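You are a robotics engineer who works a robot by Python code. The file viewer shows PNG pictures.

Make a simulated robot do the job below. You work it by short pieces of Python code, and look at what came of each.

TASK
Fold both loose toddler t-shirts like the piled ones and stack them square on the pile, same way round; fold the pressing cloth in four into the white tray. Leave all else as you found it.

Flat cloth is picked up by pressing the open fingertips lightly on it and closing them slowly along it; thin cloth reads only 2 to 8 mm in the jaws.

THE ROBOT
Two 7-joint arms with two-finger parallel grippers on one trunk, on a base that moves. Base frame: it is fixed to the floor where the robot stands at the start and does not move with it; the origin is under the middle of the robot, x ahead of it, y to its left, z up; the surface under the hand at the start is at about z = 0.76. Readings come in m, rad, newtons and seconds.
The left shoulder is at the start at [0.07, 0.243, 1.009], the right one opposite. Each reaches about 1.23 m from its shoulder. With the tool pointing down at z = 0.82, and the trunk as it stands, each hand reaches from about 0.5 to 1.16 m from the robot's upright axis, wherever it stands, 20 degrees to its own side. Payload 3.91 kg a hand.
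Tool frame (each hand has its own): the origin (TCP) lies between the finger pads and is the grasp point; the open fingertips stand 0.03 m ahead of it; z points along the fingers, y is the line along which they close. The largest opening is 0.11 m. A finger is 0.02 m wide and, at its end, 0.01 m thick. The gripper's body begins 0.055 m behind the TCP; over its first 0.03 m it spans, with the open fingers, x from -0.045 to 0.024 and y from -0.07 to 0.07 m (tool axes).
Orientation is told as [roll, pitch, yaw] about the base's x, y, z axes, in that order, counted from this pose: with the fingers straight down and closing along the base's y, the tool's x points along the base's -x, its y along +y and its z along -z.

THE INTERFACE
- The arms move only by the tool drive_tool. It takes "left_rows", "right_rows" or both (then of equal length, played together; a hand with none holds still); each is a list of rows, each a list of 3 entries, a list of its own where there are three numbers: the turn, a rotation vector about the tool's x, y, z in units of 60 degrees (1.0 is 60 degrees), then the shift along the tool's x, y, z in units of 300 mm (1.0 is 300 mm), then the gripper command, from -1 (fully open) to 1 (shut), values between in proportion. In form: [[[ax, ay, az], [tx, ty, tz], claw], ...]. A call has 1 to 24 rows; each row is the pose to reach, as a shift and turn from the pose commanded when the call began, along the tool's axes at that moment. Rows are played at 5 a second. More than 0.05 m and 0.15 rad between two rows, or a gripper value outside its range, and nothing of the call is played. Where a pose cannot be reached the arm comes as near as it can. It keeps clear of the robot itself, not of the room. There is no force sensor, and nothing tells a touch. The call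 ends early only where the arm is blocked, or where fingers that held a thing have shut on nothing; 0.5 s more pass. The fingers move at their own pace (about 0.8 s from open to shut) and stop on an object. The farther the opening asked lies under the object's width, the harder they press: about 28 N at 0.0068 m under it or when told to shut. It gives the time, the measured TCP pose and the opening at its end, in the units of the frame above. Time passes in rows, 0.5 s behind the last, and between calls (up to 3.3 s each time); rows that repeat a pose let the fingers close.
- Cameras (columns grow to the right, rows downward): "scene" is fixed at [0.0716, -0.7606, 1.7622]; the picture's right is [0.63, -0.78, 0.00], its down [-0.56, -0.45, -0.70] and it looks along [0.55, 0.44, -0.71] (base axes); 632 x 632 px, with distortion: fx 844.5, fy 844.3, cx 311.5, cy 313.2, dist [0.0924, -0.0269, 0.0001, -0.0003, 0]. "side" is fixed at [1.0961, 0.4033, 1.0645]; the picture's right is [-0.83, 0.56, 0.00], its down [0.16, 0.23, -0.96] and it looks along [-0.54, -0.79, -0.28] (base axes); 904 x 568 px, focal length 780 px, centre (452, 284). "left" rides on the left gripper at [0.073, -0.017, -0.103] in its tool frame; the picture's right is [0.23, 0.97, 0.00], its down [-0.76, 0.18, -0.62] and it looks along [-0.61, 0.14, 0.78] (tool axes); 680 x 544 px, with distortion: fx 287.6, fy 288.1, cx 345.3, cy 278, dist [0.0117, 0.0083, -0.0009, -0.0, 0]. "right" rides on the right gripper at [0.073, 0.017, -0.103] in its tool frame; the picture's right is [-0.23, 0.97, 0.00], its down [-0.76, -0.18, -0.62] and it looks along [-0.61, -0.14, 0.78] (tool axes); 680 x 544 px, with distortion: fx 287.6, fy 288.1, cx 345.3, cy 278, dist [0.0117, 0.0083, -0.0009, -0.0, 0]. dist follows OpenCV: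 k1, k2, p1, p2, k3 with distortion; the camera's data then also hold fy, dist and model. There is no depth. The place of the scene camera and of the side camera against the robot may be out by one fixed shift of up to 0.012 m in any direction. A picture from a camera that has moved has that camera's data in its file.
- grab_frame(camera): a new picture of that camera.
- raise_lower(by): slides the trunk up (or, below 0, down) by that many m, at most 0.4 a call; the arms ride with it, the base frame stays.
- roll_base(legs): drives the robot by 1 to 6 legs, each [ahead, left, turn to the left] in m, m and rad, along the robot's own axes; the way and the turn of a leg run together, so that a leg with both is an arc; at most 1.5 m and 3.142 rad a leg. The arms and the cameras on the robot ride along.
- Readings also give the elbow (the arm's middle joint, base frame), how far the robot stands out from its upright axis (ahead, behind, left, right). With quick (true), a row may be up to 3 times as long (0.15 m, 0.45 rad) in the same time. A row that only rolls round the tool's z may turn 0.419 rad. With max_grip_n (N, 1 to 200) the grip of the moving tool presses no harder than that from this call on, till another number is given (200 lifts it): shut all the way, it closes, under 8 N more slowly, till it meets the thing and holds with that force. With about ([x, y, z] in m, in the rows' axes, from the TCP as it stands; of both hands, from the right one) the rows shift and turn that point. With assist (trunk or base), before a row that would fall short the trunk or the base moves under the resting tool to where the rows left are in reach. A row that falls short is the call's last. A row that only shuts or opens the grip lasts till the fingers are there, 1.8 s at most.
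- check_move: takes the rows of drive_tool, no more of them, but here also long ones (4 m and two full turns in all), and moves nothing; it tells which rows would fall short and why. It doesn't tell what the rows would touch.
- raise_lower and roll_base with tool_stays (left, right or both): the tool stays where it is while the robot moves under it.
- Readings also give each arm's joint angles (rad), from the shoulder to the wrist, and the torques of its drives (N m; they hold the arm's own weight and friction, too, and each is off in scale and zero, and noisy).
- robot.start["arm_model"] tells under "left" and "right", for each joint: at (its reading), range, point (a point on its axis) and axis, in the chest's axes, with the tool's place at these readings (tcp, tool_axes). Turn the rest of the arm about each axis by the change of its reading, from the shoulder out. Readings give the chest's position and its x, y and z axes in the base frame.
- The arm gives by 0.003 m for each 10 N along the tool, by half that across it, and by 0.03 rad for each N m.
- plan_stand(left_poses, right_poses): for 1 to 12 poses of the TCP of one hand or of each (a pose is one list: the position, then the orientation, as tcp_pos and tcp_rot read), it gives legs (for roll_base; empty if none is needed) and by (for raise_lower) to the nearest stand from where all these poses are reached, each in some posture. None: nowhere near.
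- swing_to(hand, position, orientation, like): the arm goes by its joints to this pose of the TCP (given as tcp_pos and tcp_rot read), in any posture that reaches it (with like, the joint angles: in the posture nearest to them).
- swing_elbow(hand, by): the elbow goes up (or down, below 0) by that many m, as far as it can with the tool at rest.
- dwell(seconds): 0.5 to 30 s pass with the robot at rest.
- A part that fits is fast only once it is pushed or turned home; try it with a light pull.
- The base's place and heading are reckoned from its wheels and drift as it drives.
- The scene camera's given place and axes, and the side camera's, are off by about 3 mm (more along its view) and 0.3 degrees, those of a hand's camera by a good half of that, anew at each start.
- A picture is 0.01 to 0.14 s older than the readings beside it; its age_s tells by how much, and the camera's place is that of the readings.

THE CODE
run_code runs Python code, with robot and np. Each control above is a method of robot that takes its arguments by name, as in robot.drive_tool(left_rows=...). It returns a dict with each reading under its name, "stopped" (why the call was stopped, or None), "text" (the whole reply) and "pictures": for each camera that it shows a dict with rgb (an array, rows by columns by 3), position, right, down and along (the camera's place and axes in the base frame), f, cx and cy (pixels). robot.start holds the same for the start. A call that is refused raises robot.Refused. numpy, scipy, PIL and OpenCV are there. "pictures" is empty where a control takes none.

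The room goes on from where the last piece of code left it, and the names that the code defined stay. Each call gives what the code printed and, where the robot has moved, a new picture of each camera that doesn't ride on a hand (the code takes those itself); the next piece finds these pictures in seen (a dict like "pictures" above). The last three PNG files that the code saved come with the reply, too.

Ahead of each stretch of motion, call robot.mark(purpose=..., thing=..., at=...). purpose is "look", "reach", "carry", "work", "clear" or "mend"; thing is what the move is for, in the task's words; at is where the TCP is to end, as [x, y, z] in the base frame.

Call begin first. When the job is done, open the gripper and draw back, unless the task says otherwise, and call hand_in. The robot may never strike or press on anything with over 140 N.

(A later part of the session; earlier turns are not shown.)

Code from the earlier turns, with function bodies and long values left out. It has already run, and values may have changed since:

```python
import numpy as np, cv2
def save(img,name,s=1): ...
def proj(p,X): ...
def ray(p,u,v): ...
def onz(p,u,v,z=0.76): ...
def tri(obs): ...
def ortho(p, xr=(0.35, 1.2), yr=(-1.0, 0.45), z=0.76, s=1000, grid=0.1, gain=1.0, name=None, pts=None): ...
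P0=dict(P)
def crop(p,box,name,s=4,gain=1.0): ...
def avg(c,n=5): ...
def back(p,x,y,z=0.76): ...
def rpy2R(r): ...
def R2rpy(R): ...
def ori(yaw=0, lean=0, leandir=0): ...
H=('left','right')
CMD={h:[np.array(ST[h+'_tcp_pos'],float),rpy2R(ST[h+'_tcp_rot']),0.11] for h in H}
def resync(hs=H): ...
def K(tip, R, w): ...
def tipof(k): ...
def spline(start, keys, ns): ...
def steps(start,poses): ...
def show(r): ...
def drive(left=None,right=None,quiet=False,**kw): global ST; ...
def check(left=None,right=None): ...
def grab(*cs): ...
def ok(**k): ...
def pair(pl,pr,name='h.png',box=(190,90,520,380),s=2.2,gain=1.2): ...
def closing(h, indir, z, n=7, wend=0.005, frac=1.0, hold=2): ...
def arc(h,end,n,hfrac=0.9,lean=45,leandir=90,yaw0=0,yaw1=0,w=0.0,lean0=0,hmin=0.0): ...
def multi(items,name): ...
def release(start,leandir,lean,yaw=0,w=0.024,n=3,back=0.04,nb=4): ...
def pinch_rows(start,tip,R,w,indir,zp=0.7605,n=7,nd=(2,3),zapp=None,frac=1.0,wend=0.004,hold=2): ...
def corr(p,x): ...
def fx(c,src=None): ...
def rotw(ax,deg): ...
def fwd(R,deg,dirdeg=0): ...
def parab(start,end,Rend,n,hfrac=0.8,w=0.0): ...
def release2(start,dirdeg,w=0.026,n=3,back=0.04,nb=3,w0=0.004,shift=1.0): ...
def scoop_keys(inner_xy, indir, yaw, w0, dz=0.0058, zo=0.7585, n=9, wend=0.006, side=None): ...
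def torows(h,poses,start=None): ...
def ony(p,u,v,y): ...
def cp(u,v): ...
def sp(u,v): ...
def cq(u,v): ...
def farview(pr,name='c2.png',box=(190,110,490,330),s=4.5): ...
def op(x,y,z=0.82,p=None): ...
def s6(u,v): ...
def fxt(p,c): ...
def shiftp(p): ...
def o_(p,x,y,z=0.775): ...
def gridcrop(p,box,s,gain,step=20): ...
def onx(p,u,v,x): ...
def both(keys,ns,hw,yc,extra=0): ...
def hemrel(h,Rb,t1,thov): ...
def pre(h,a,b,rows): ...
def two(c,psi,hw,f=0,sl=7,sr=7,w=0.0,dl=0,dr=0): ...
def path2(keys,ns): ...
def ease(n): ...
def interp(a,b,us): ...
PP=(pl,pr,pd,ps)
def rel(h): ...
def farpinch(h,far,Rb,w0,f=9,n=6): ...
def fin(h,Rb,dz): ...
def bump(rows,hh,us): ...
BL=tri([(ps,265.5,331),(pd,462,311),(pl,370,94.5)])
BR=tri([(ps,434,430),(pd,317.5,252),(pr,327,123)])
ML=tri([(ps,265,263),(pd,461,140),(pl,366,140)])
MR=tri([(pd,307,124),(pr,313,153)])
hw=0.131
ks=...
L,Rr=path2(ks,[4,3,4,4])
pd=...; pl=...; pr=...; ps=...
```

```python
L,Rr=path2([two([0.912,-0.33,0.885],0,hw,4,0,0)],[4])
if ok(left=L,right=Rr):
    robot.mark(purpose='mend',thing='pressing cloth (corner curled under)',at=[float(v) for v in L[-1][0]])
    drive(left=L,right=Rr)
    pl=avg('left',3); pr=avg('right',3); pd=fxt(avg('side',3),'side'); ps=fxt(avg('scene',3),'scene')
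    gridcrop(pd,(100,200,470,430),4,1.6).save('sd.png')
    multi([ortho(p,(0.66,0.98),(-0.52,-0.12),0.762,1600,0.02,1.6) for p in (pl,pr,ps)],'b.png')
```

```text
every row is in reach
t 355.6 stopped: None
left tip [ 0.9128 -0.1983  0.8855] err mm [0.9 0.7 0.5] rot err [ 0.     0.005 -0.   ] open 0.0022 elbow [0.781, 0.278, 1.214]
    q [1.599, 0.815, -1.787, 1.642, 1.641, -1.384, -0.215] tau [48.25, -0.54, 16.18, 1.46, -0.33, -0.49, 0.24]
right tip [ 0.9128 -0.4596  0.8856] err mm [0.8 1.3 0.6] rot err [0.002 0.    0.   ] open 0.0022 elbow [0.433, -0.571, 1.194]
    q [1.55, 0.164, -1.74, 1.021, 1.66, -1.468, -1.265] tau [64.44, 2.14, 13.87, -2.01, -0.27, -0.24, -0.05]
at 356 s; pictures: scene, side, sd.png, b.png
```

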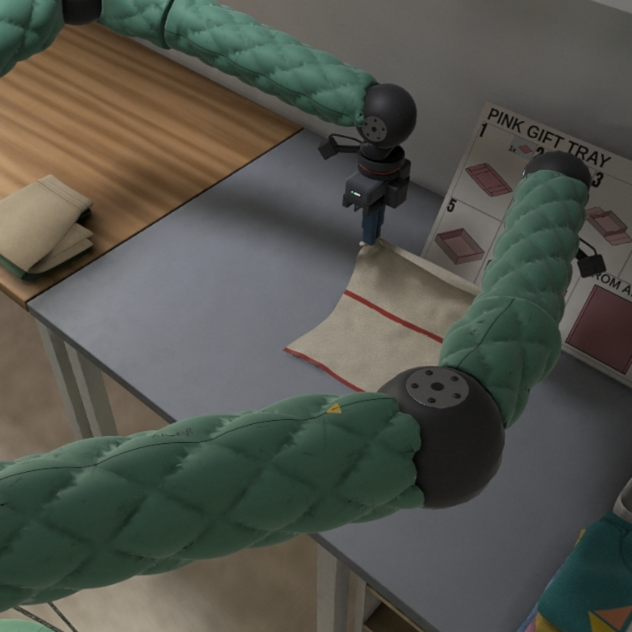

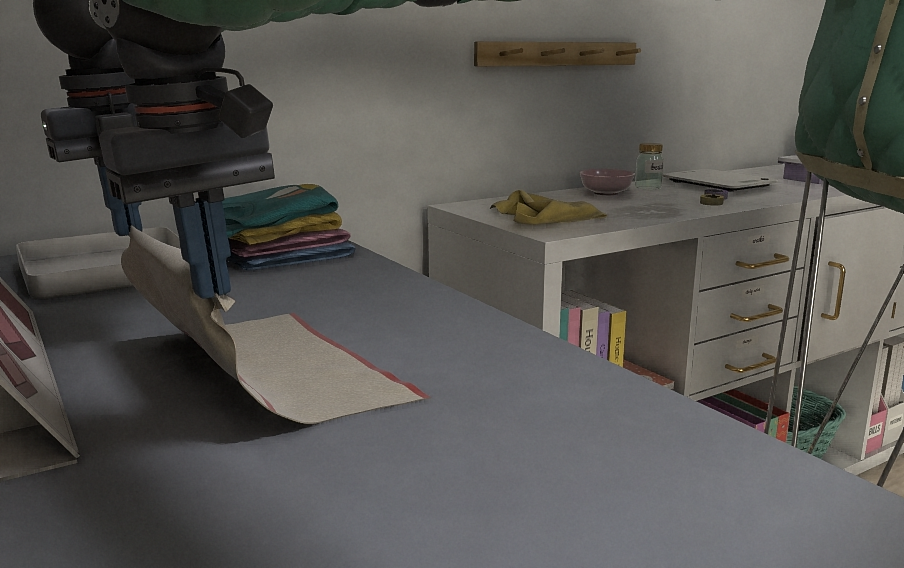

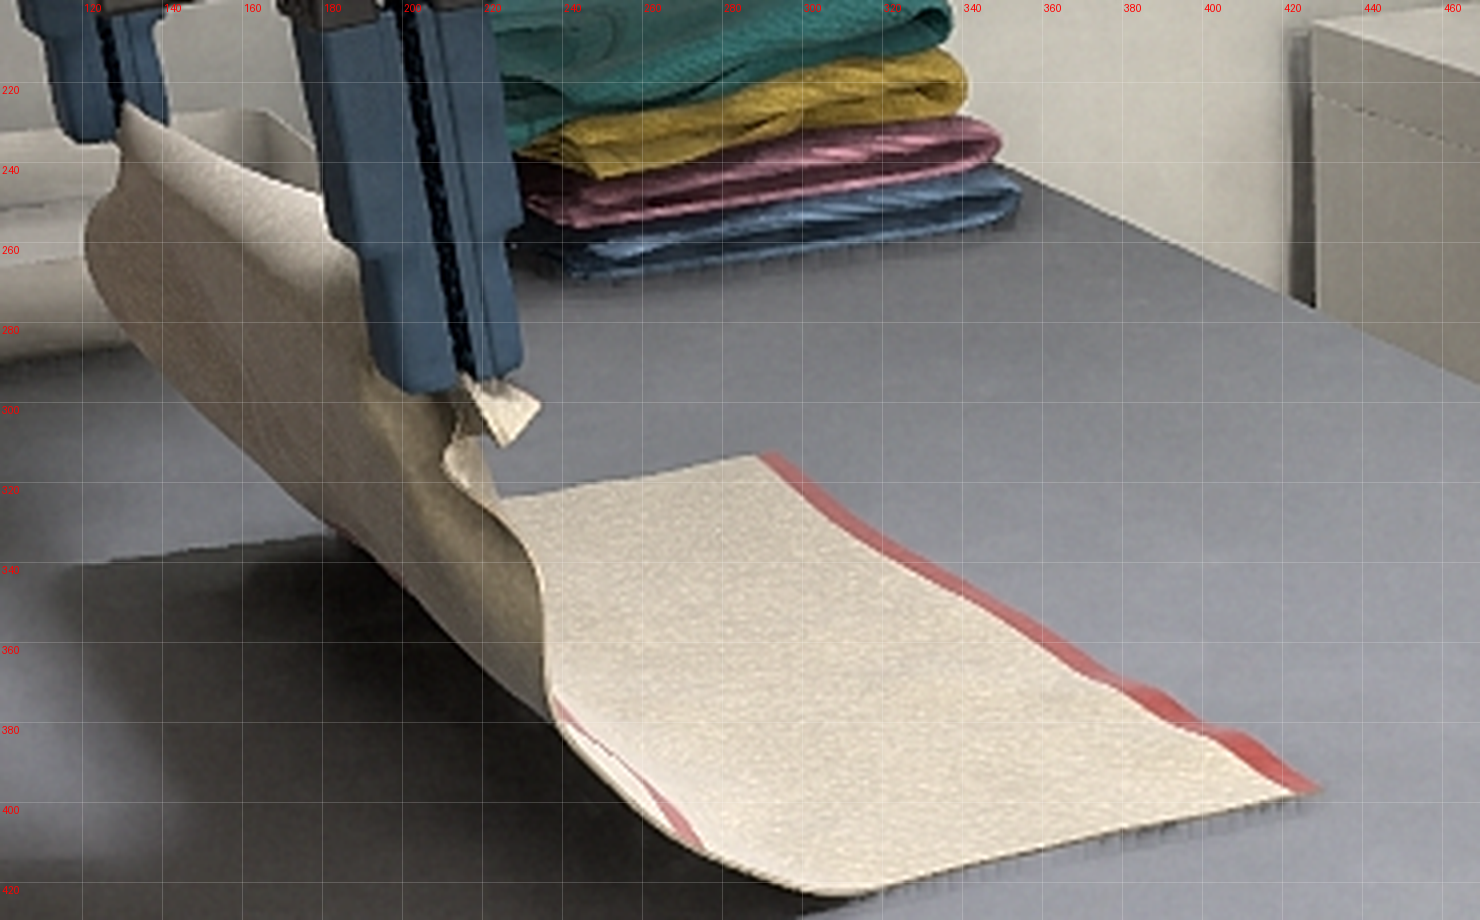

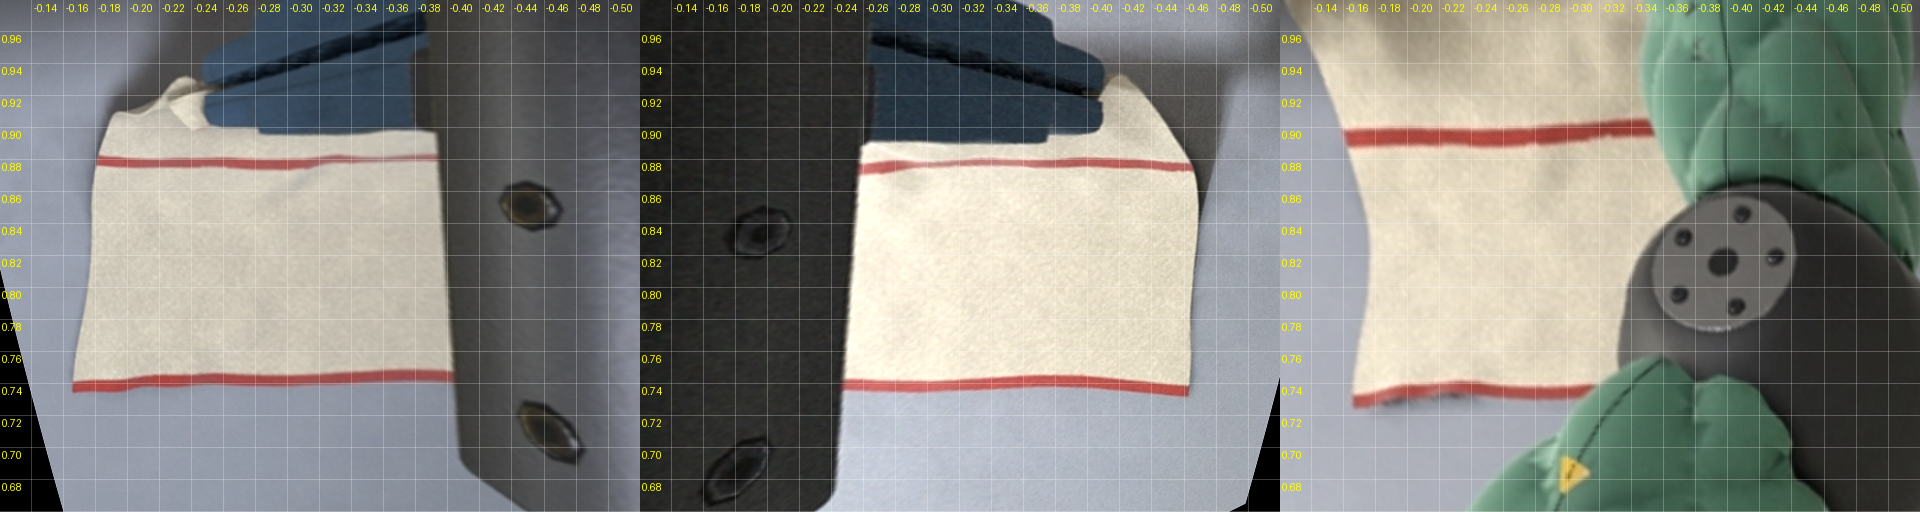

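```python
hw=0.133
ks=[two([0.875,-0.322,0.865],0,hw,-10,0,0),two([0.815,-0.316,0.83],0,hw,-22,0,0),two([0.775,-0.315,0.797],0,hw,-30,0,0),two([0.757,-0.315,0.774],0,hw,-32,0,0)]
L,Rr=path2(ks,[3,4,3,3])
print(len(L),steps(CMD['left'],L),steps(CMD['right'],Rr))
if ok(left=L,right=Rr):
    robot.mark(purpose='work',thing='pressing cloth (first fold)',at=[float(v) for v in L[-1][0]])
    drive(left=L,right=Rr)
    pl=avg('left',3); pr=avg('right',3); pd=fxt(avg('side',3),'side'); ps=fxt(avg('scene',3),'scene')
    gridcrop(pd,(150,250,470,450),5,1.6).save('sd.png')
    pair(pl,pr,'h.png',box=(160,80,540,380),s=2.2,gain=1.4)
    multi([ortho(p,(0.68,0.94),(-0.52,-0.12),0.763,2200,0.02,1.5) for p in (pl,pr)],'b.png')
```

```text
13 (np.float64(0.0198366089896733), 0.08144869842640205) (np.float64(0.019836608989673297), 0.08144869842640205)
every row is in reach
t 359.0 stopped: None
left tip [ 0.7565 -0.1823  0.7752] err mm [-0.4 -0.2  1.3] rot err [-0.002  0.004 -0.005] open 0.0022 elbow [0.783, 0.258, 1.164]
    q [1.504, 0.771, -2.012, 2.136, 0.731, -1.45, 0.539] tau [40.7, 2.26, 12.22, 6.2, -0.41, -0.67, 0.12]
right tip [ 0.7572 -0.4471  0.775 ] err mm [0.2 0.8 1. ] rot err [ 0.004 -0.001  0.002] open 0.0022 elbow [0.247, -0.722, 1.127]
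    q [1.417, 0.606, -1.833, 1.805, 0.885, -0.869, -0.632] tau [51.86, 3.36, 16.84, 1.12, -0.26, -0.11, -0.03]
at 360 s; pictures: scene, side, sd.png, h.png, b.png
```

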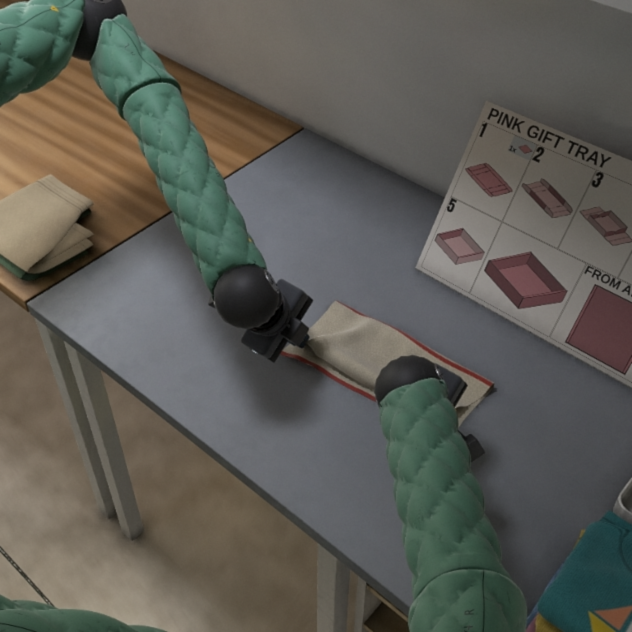

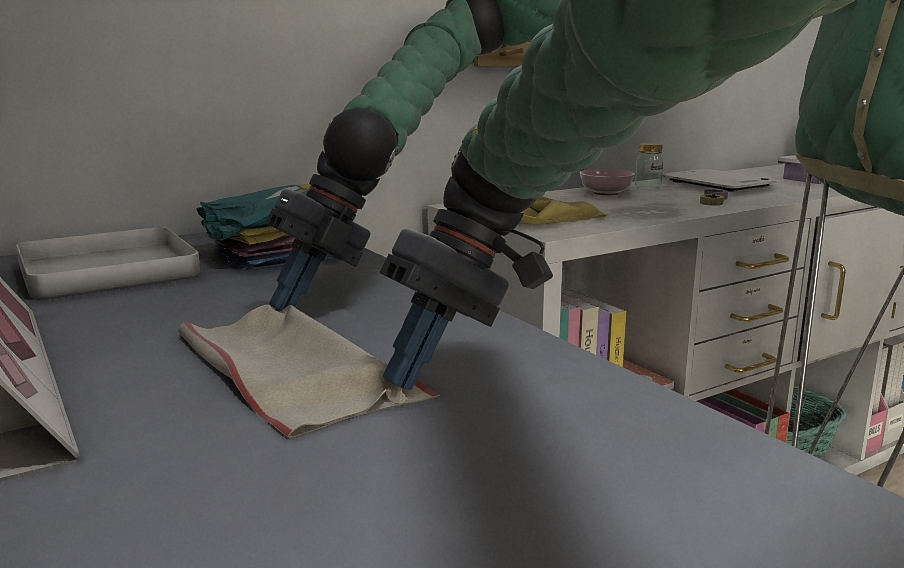

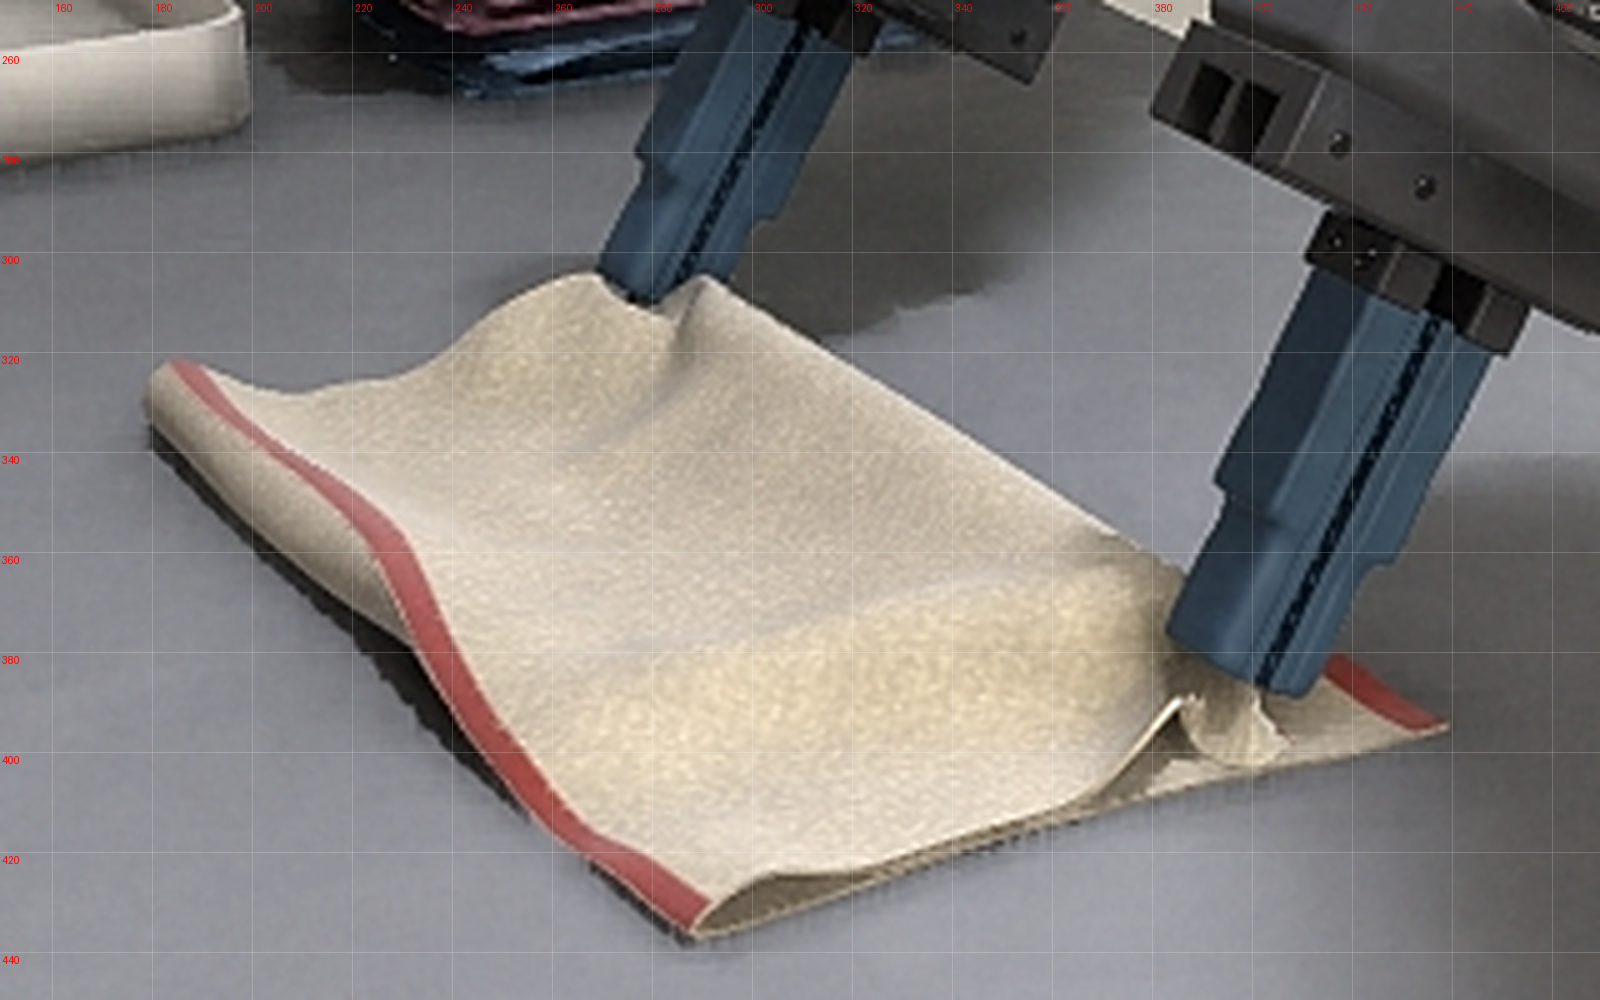

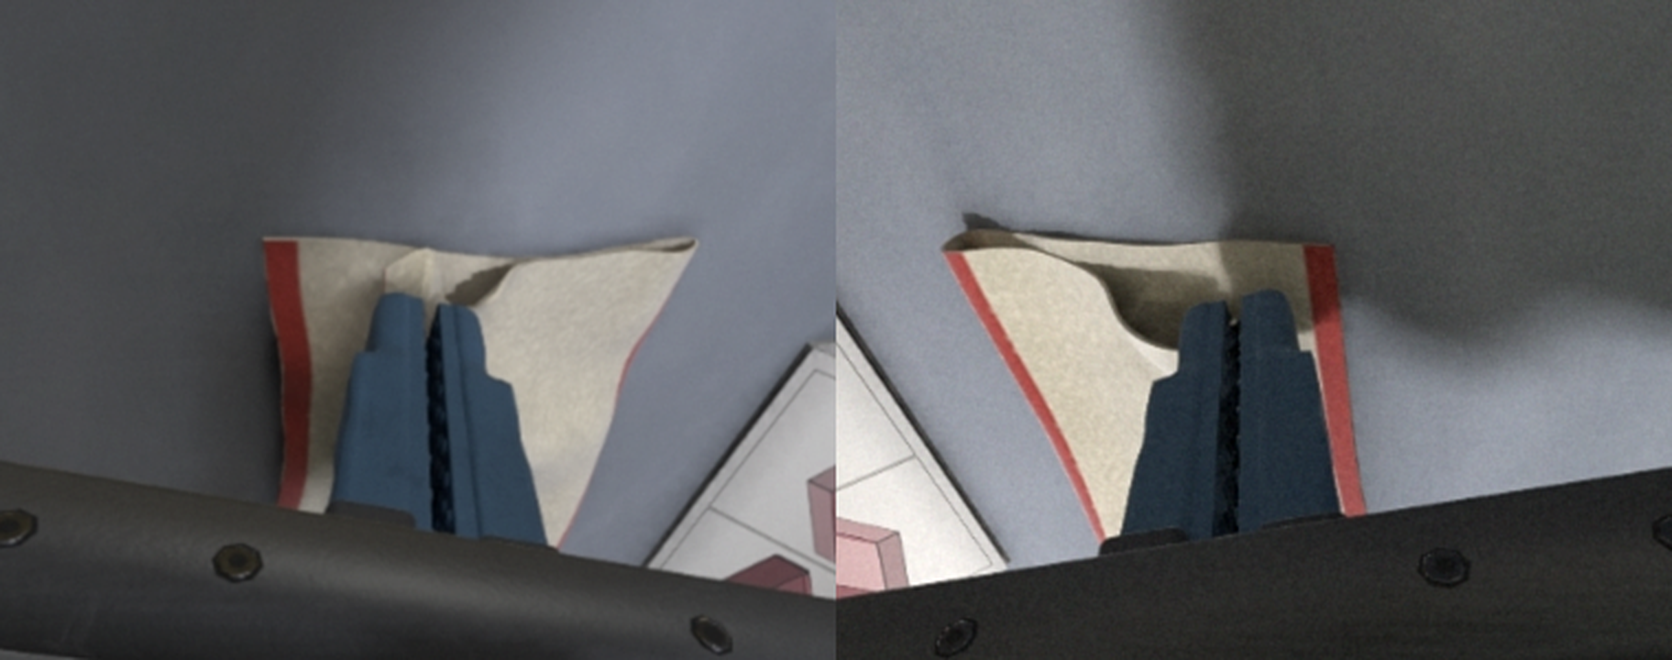

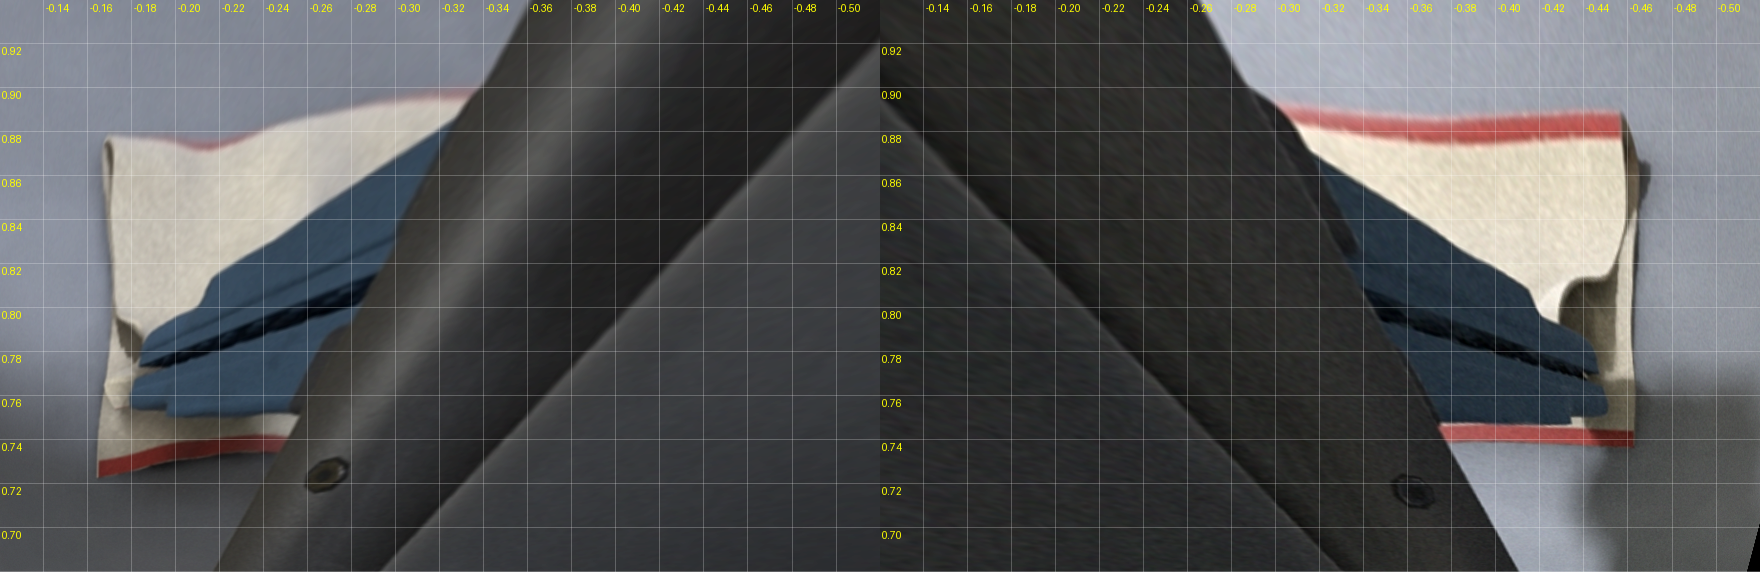

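```python
def rel(h,dx):
    t=tipof(CMD[h]); a=[K(t+[dx,0,0],CMD[h][1],0)]
    a+=release2(a[-1],0,w=0.022,n=3,back=0.0,nb=1,w0=0.002,shift=1.0)[:-1]
    t=tipof(a[-1]); R=a[-1][1]
    return a+spline(a[-1],[K(t-R[:,2]*0.028+[-0.006,0,-0.002],R,0.022),K(t+[-0.02,0,0.055],fwd(R,16),0.026)],[3,3])
L=rel('left',-0.007); Rr=rel('right',-0.003)
if ok(left=L,right=Rr):
    robot.mark(purpose='clear',thing='pressing cloth (first fold laid)',at=[float(v) for v in L[-1][0]])
    drive(left=L,right=Rr)
    pl=avg('left',3); pr=avg('right',3); pd=fxt(avg('side',3),'side'); ps=fxt(avg('scene',3),'scene')
    gridcrop(pd,(150,270,470,450),5,1.6).save('sd.png')
    multi([ortho(p,(0.68,0.94),(-0.52,-0.12),0.763,2200,0.02,1.5) for p in (pl,pr)],'b.png')
```

```text
every row is in reach
t 364.1 stopped: None
left tip [ 0.7389 -0.1821  0.8353] err mm [0.4 0.  1. ] rot err [-0.003 -0.002 -0.002] open 0.0256 elbow [0.779, 0.289, 1.199]
    q [1.567, 0.834, -1.908, 2.142, 1.096, -1.379, 0.375] tau [39.87, -1.7, 14.39, 5.08, -0.57, 0.04, 0.14]
right tip [ 0.7429 -0.4475  0.8348] err mm [0.4 0.4 0.5] rot err [0.002 0.    0.   ] open 0.0256 elbow [0.273, -0.714, 1.189]
    q [1.539, 0.562, -1.831, 1.763, 1.288, -1.087, -0.826] tau [52.22, 0.74, 17.03, 0.8, 0.11, 0.2, -0.07]
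at 364 s; pictures: scene, side, sd.png, b.png
```

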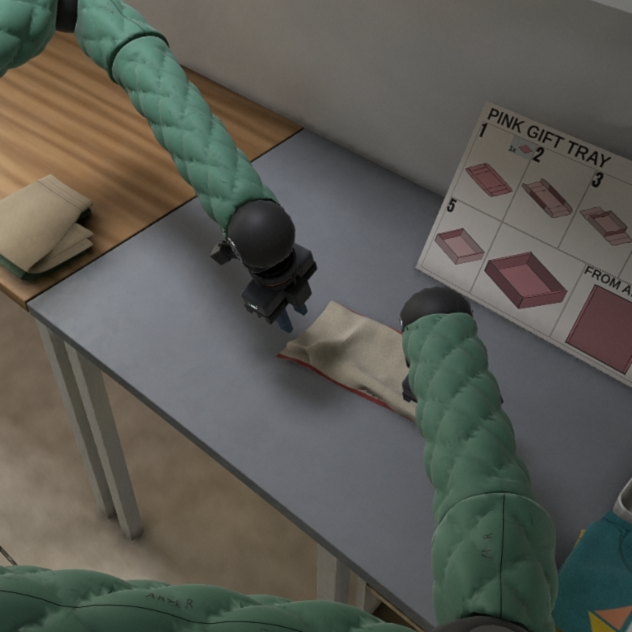

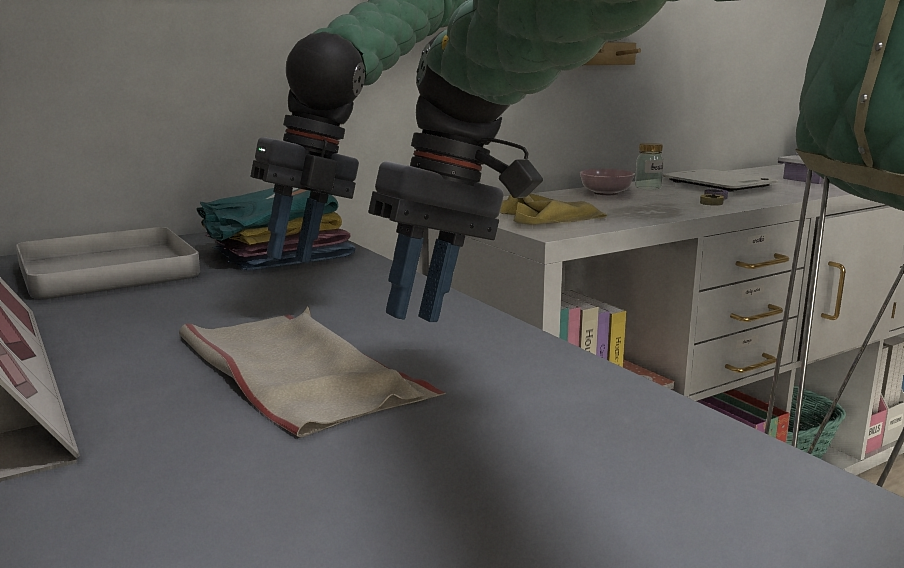

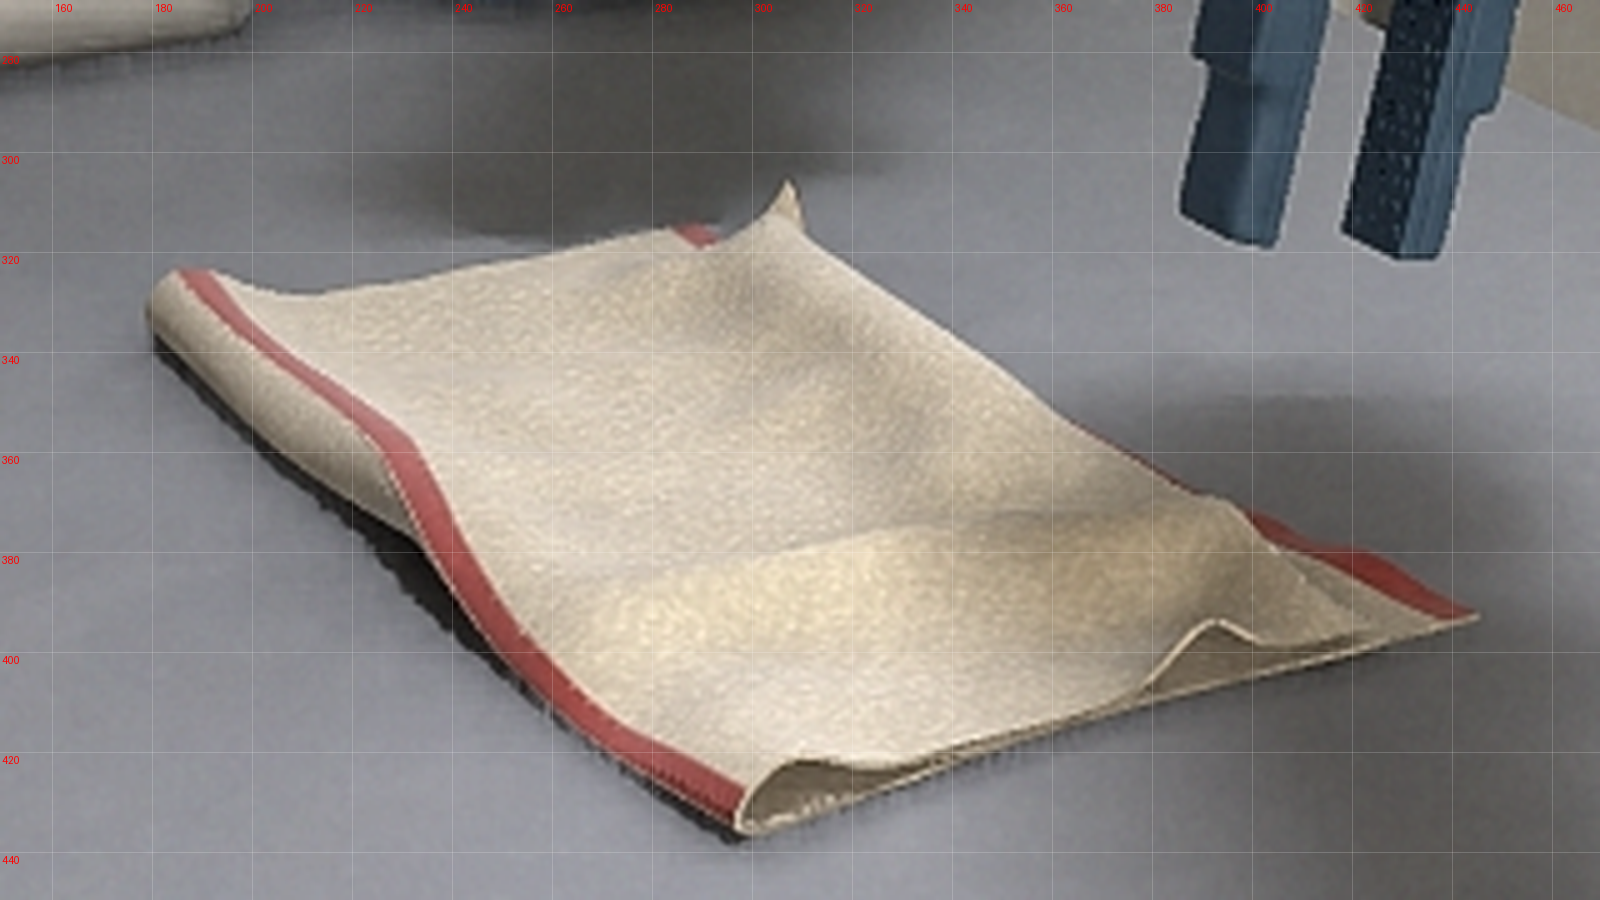

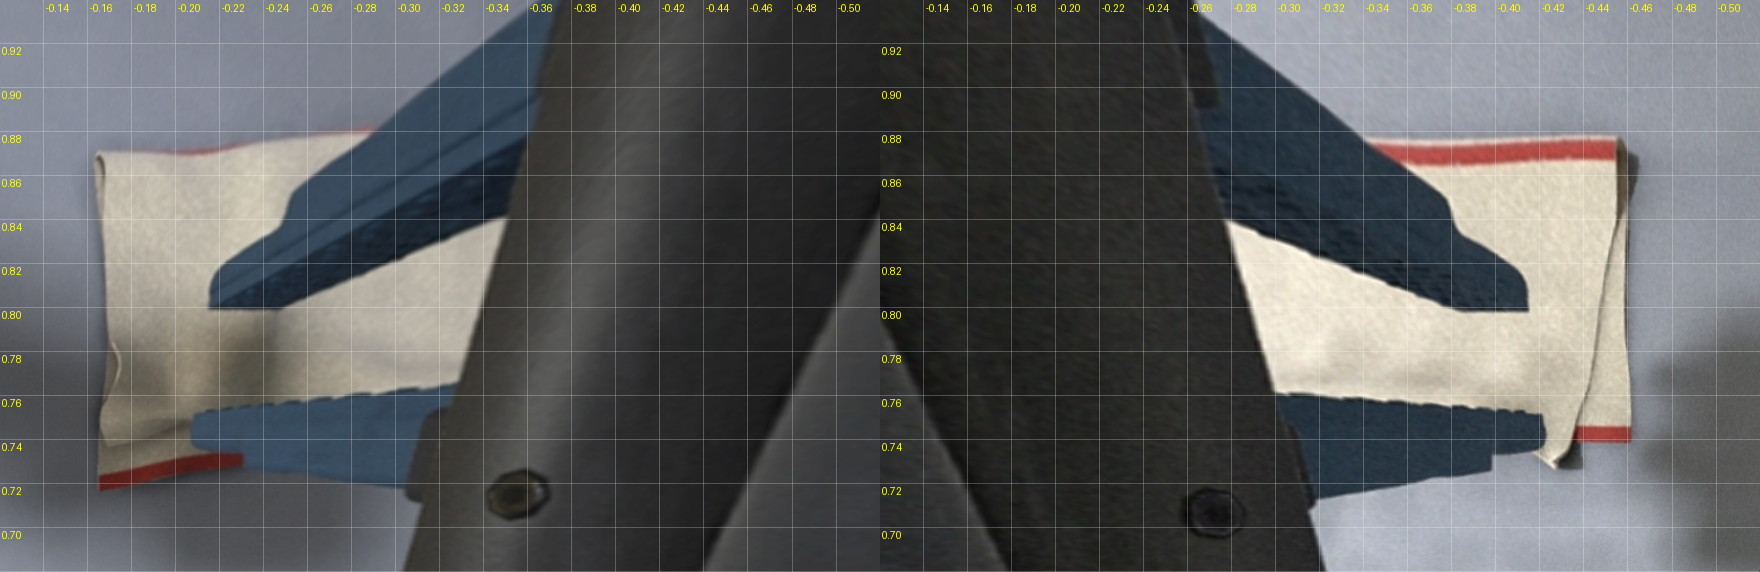

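```python
p=PP[0]
multi([ortho(p,(0.45,1.05),(-1.08,-0.66),0.761,1500,0.02,1.5),ortho(fxt(P0['side'],'side'),(0.45,1.05),(-1.08,-0.66),0.761,1500,0.02,1.8)],'a.png')
gridcrop(p,(260,230,680,400),4,1.6).save('b.png')
for hw_,sl,sr in ((0.055,10,0),(0.055,7,0),(0.055,4,0),(0.05,0,0),(0.04,0,0)):
    k=two([0.804,-0.179,0.80],-90,hw_,0,sl,sr,0.032); m=two([0.775,-0.25,0.835],-45,0.095,-8,5,0,0.03)
    print(hw_,sl,sr); check(left=[m[0],k[0]],right=[m[1],k[1]])
```

```text
0.055 10 0
every row is in reach
0.055 7 0
every row is in reach
0.055 4 0
every row is in reach
0.05 0 0
every row is in reach
0.04 0 0
left hand would fall short: row 2 (row 2: the arm would meet the other arm; short by 0.003 m and 0.07 rad; another posture of the arm reaches the last pose; with assist the robot looks for a place from which the rows are in reach)
right hand would fall short: row 2 (row 2: the arm would meet the other arm; short by 0.012 m and 0.052 rad; the last pose is in reach with the trunk moved by -0.25 m; with assist the robot looks for a place from which the rows are in reach)
at 364 s; pictures: scene, side, a.png, b.png
```

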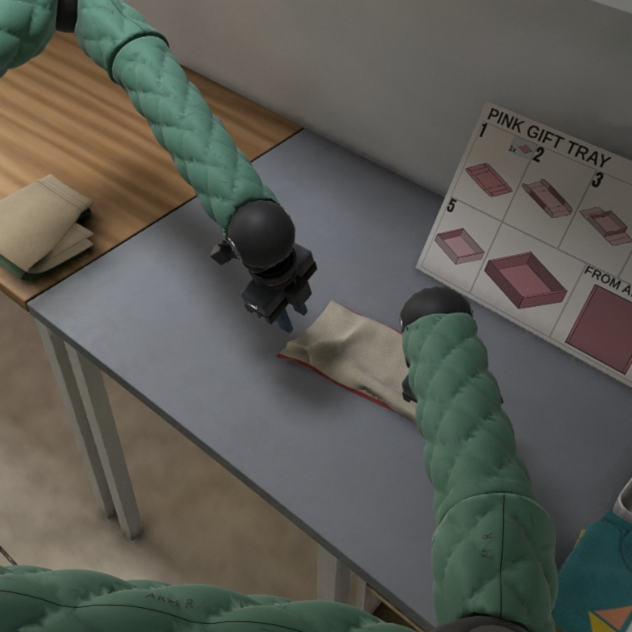

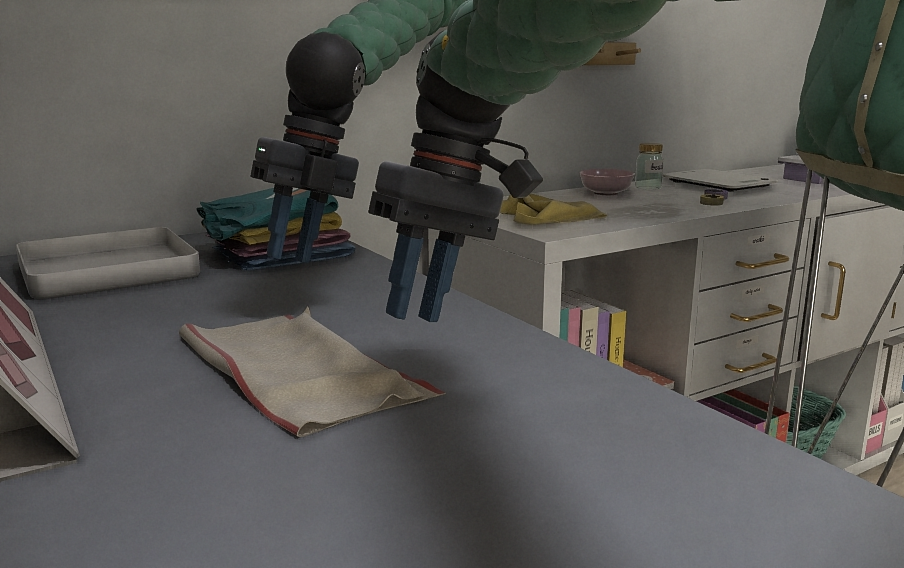

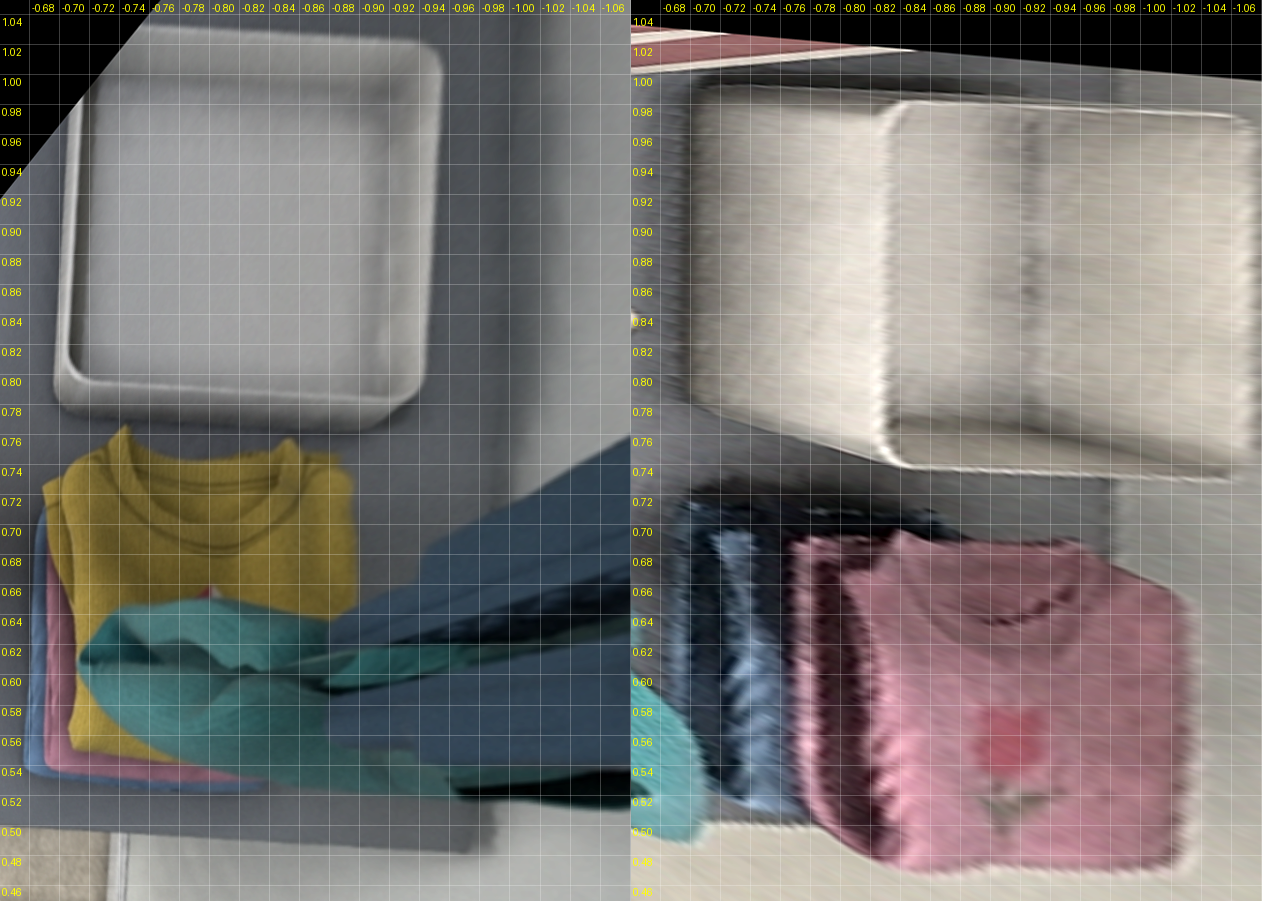

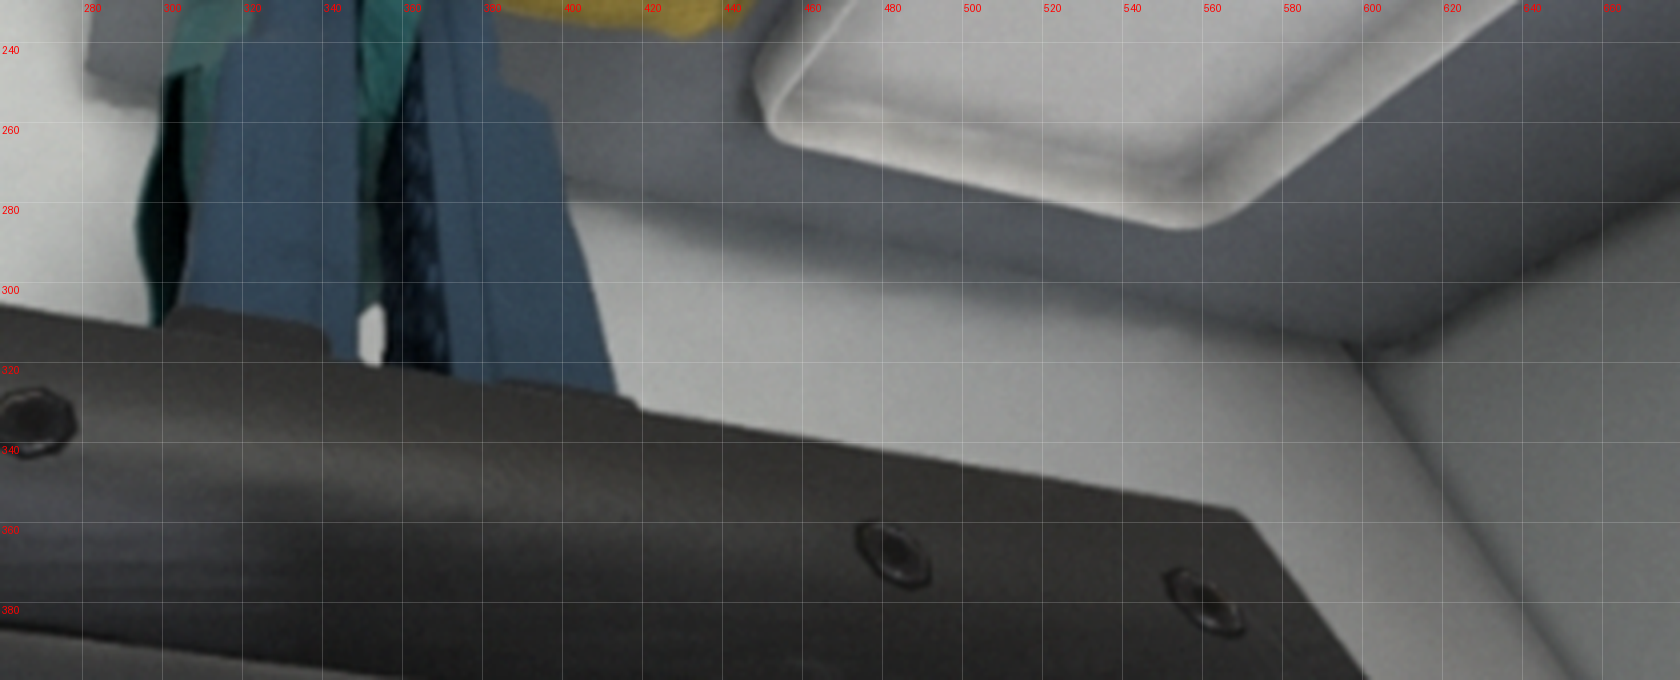

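```python
c0=(tipof(CMD['left'])+tipof(CMD['right']))/2; c1=np.array([0.805,-0.179,0.80])
n=14; s=np.arange(1,n+1)/n; us=0.7*s+0.3*(3*s*s-2*s**3)
ks=[two(c0+(c1-c0)*u+[0,0,0.012*4*u*(1-u)],0.5-90.5*u,0.133+(0.0545-0.133)*u,-16*(1-u),6*u,0,0.026+0.006*u) for u in us]
L=[k[0] for k in ks]; Rr=[k[1] for k in ks]
print(steps(CMD['left'],L),steps(CMD['right'],Rr))
if ok(left=L,right=Rr):
    robot.mark(purpose='reach',thing='pressing cloth (short end, both layers)',at=[0.859,-0.179,0.79])
    drive(left=L,right=Rr)
    pl=avg('left',4); pr=avg('right',4); pd=fxt(avg('side',3),'side'); ps=fxt(avg('scene',3),'scene')
    pair(pl,pr,'h.png',box=(160,60,540,380),s=2.2,gain=1.4)
    multi([ortho(p,(0.70,0.89),(-0.26,-0.13),0.763,4500,0.01,1.5) for p in (pl,pr)],'b.png')
```

```text
(np.float64(0.01695295014496241), 0.13294716301567863) (np.float64(0.024376886995910025), 0.1314051380160104)
every row is in reach
t 367.4 stopped: None
left tip [ 0.8599 -0.1789  0.8008] err mm [0.5 0.2 0.8] rot err [-0.004  0.002  0.004] open 0.0315 elbow [0.779, 0.285, 1.202]
    q [1.567, 0.826, -1.92, 1.723, 1.614, -1.23, -1.721] tau [46.4, -1.37, 15.28, 2.38, -0.35, 0.12, 0.15]
right tip [ 0.7509 -0.1781  0.8008] err mm [0.5 0.8 0.8] rot err [ 0.003  0.002 -0.002] open 0.0315 elbow [0.428, -0.56, 1.106]
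    q [1.374, 0.154, -1.695, 1.632, 1.36, -1.426, 0.965] tau [53.0, -2.16, 16.84, 3.15, 0.26, -0.03, -0.13]
at 367 s; pictures: scene, side, h.png, b.png
```

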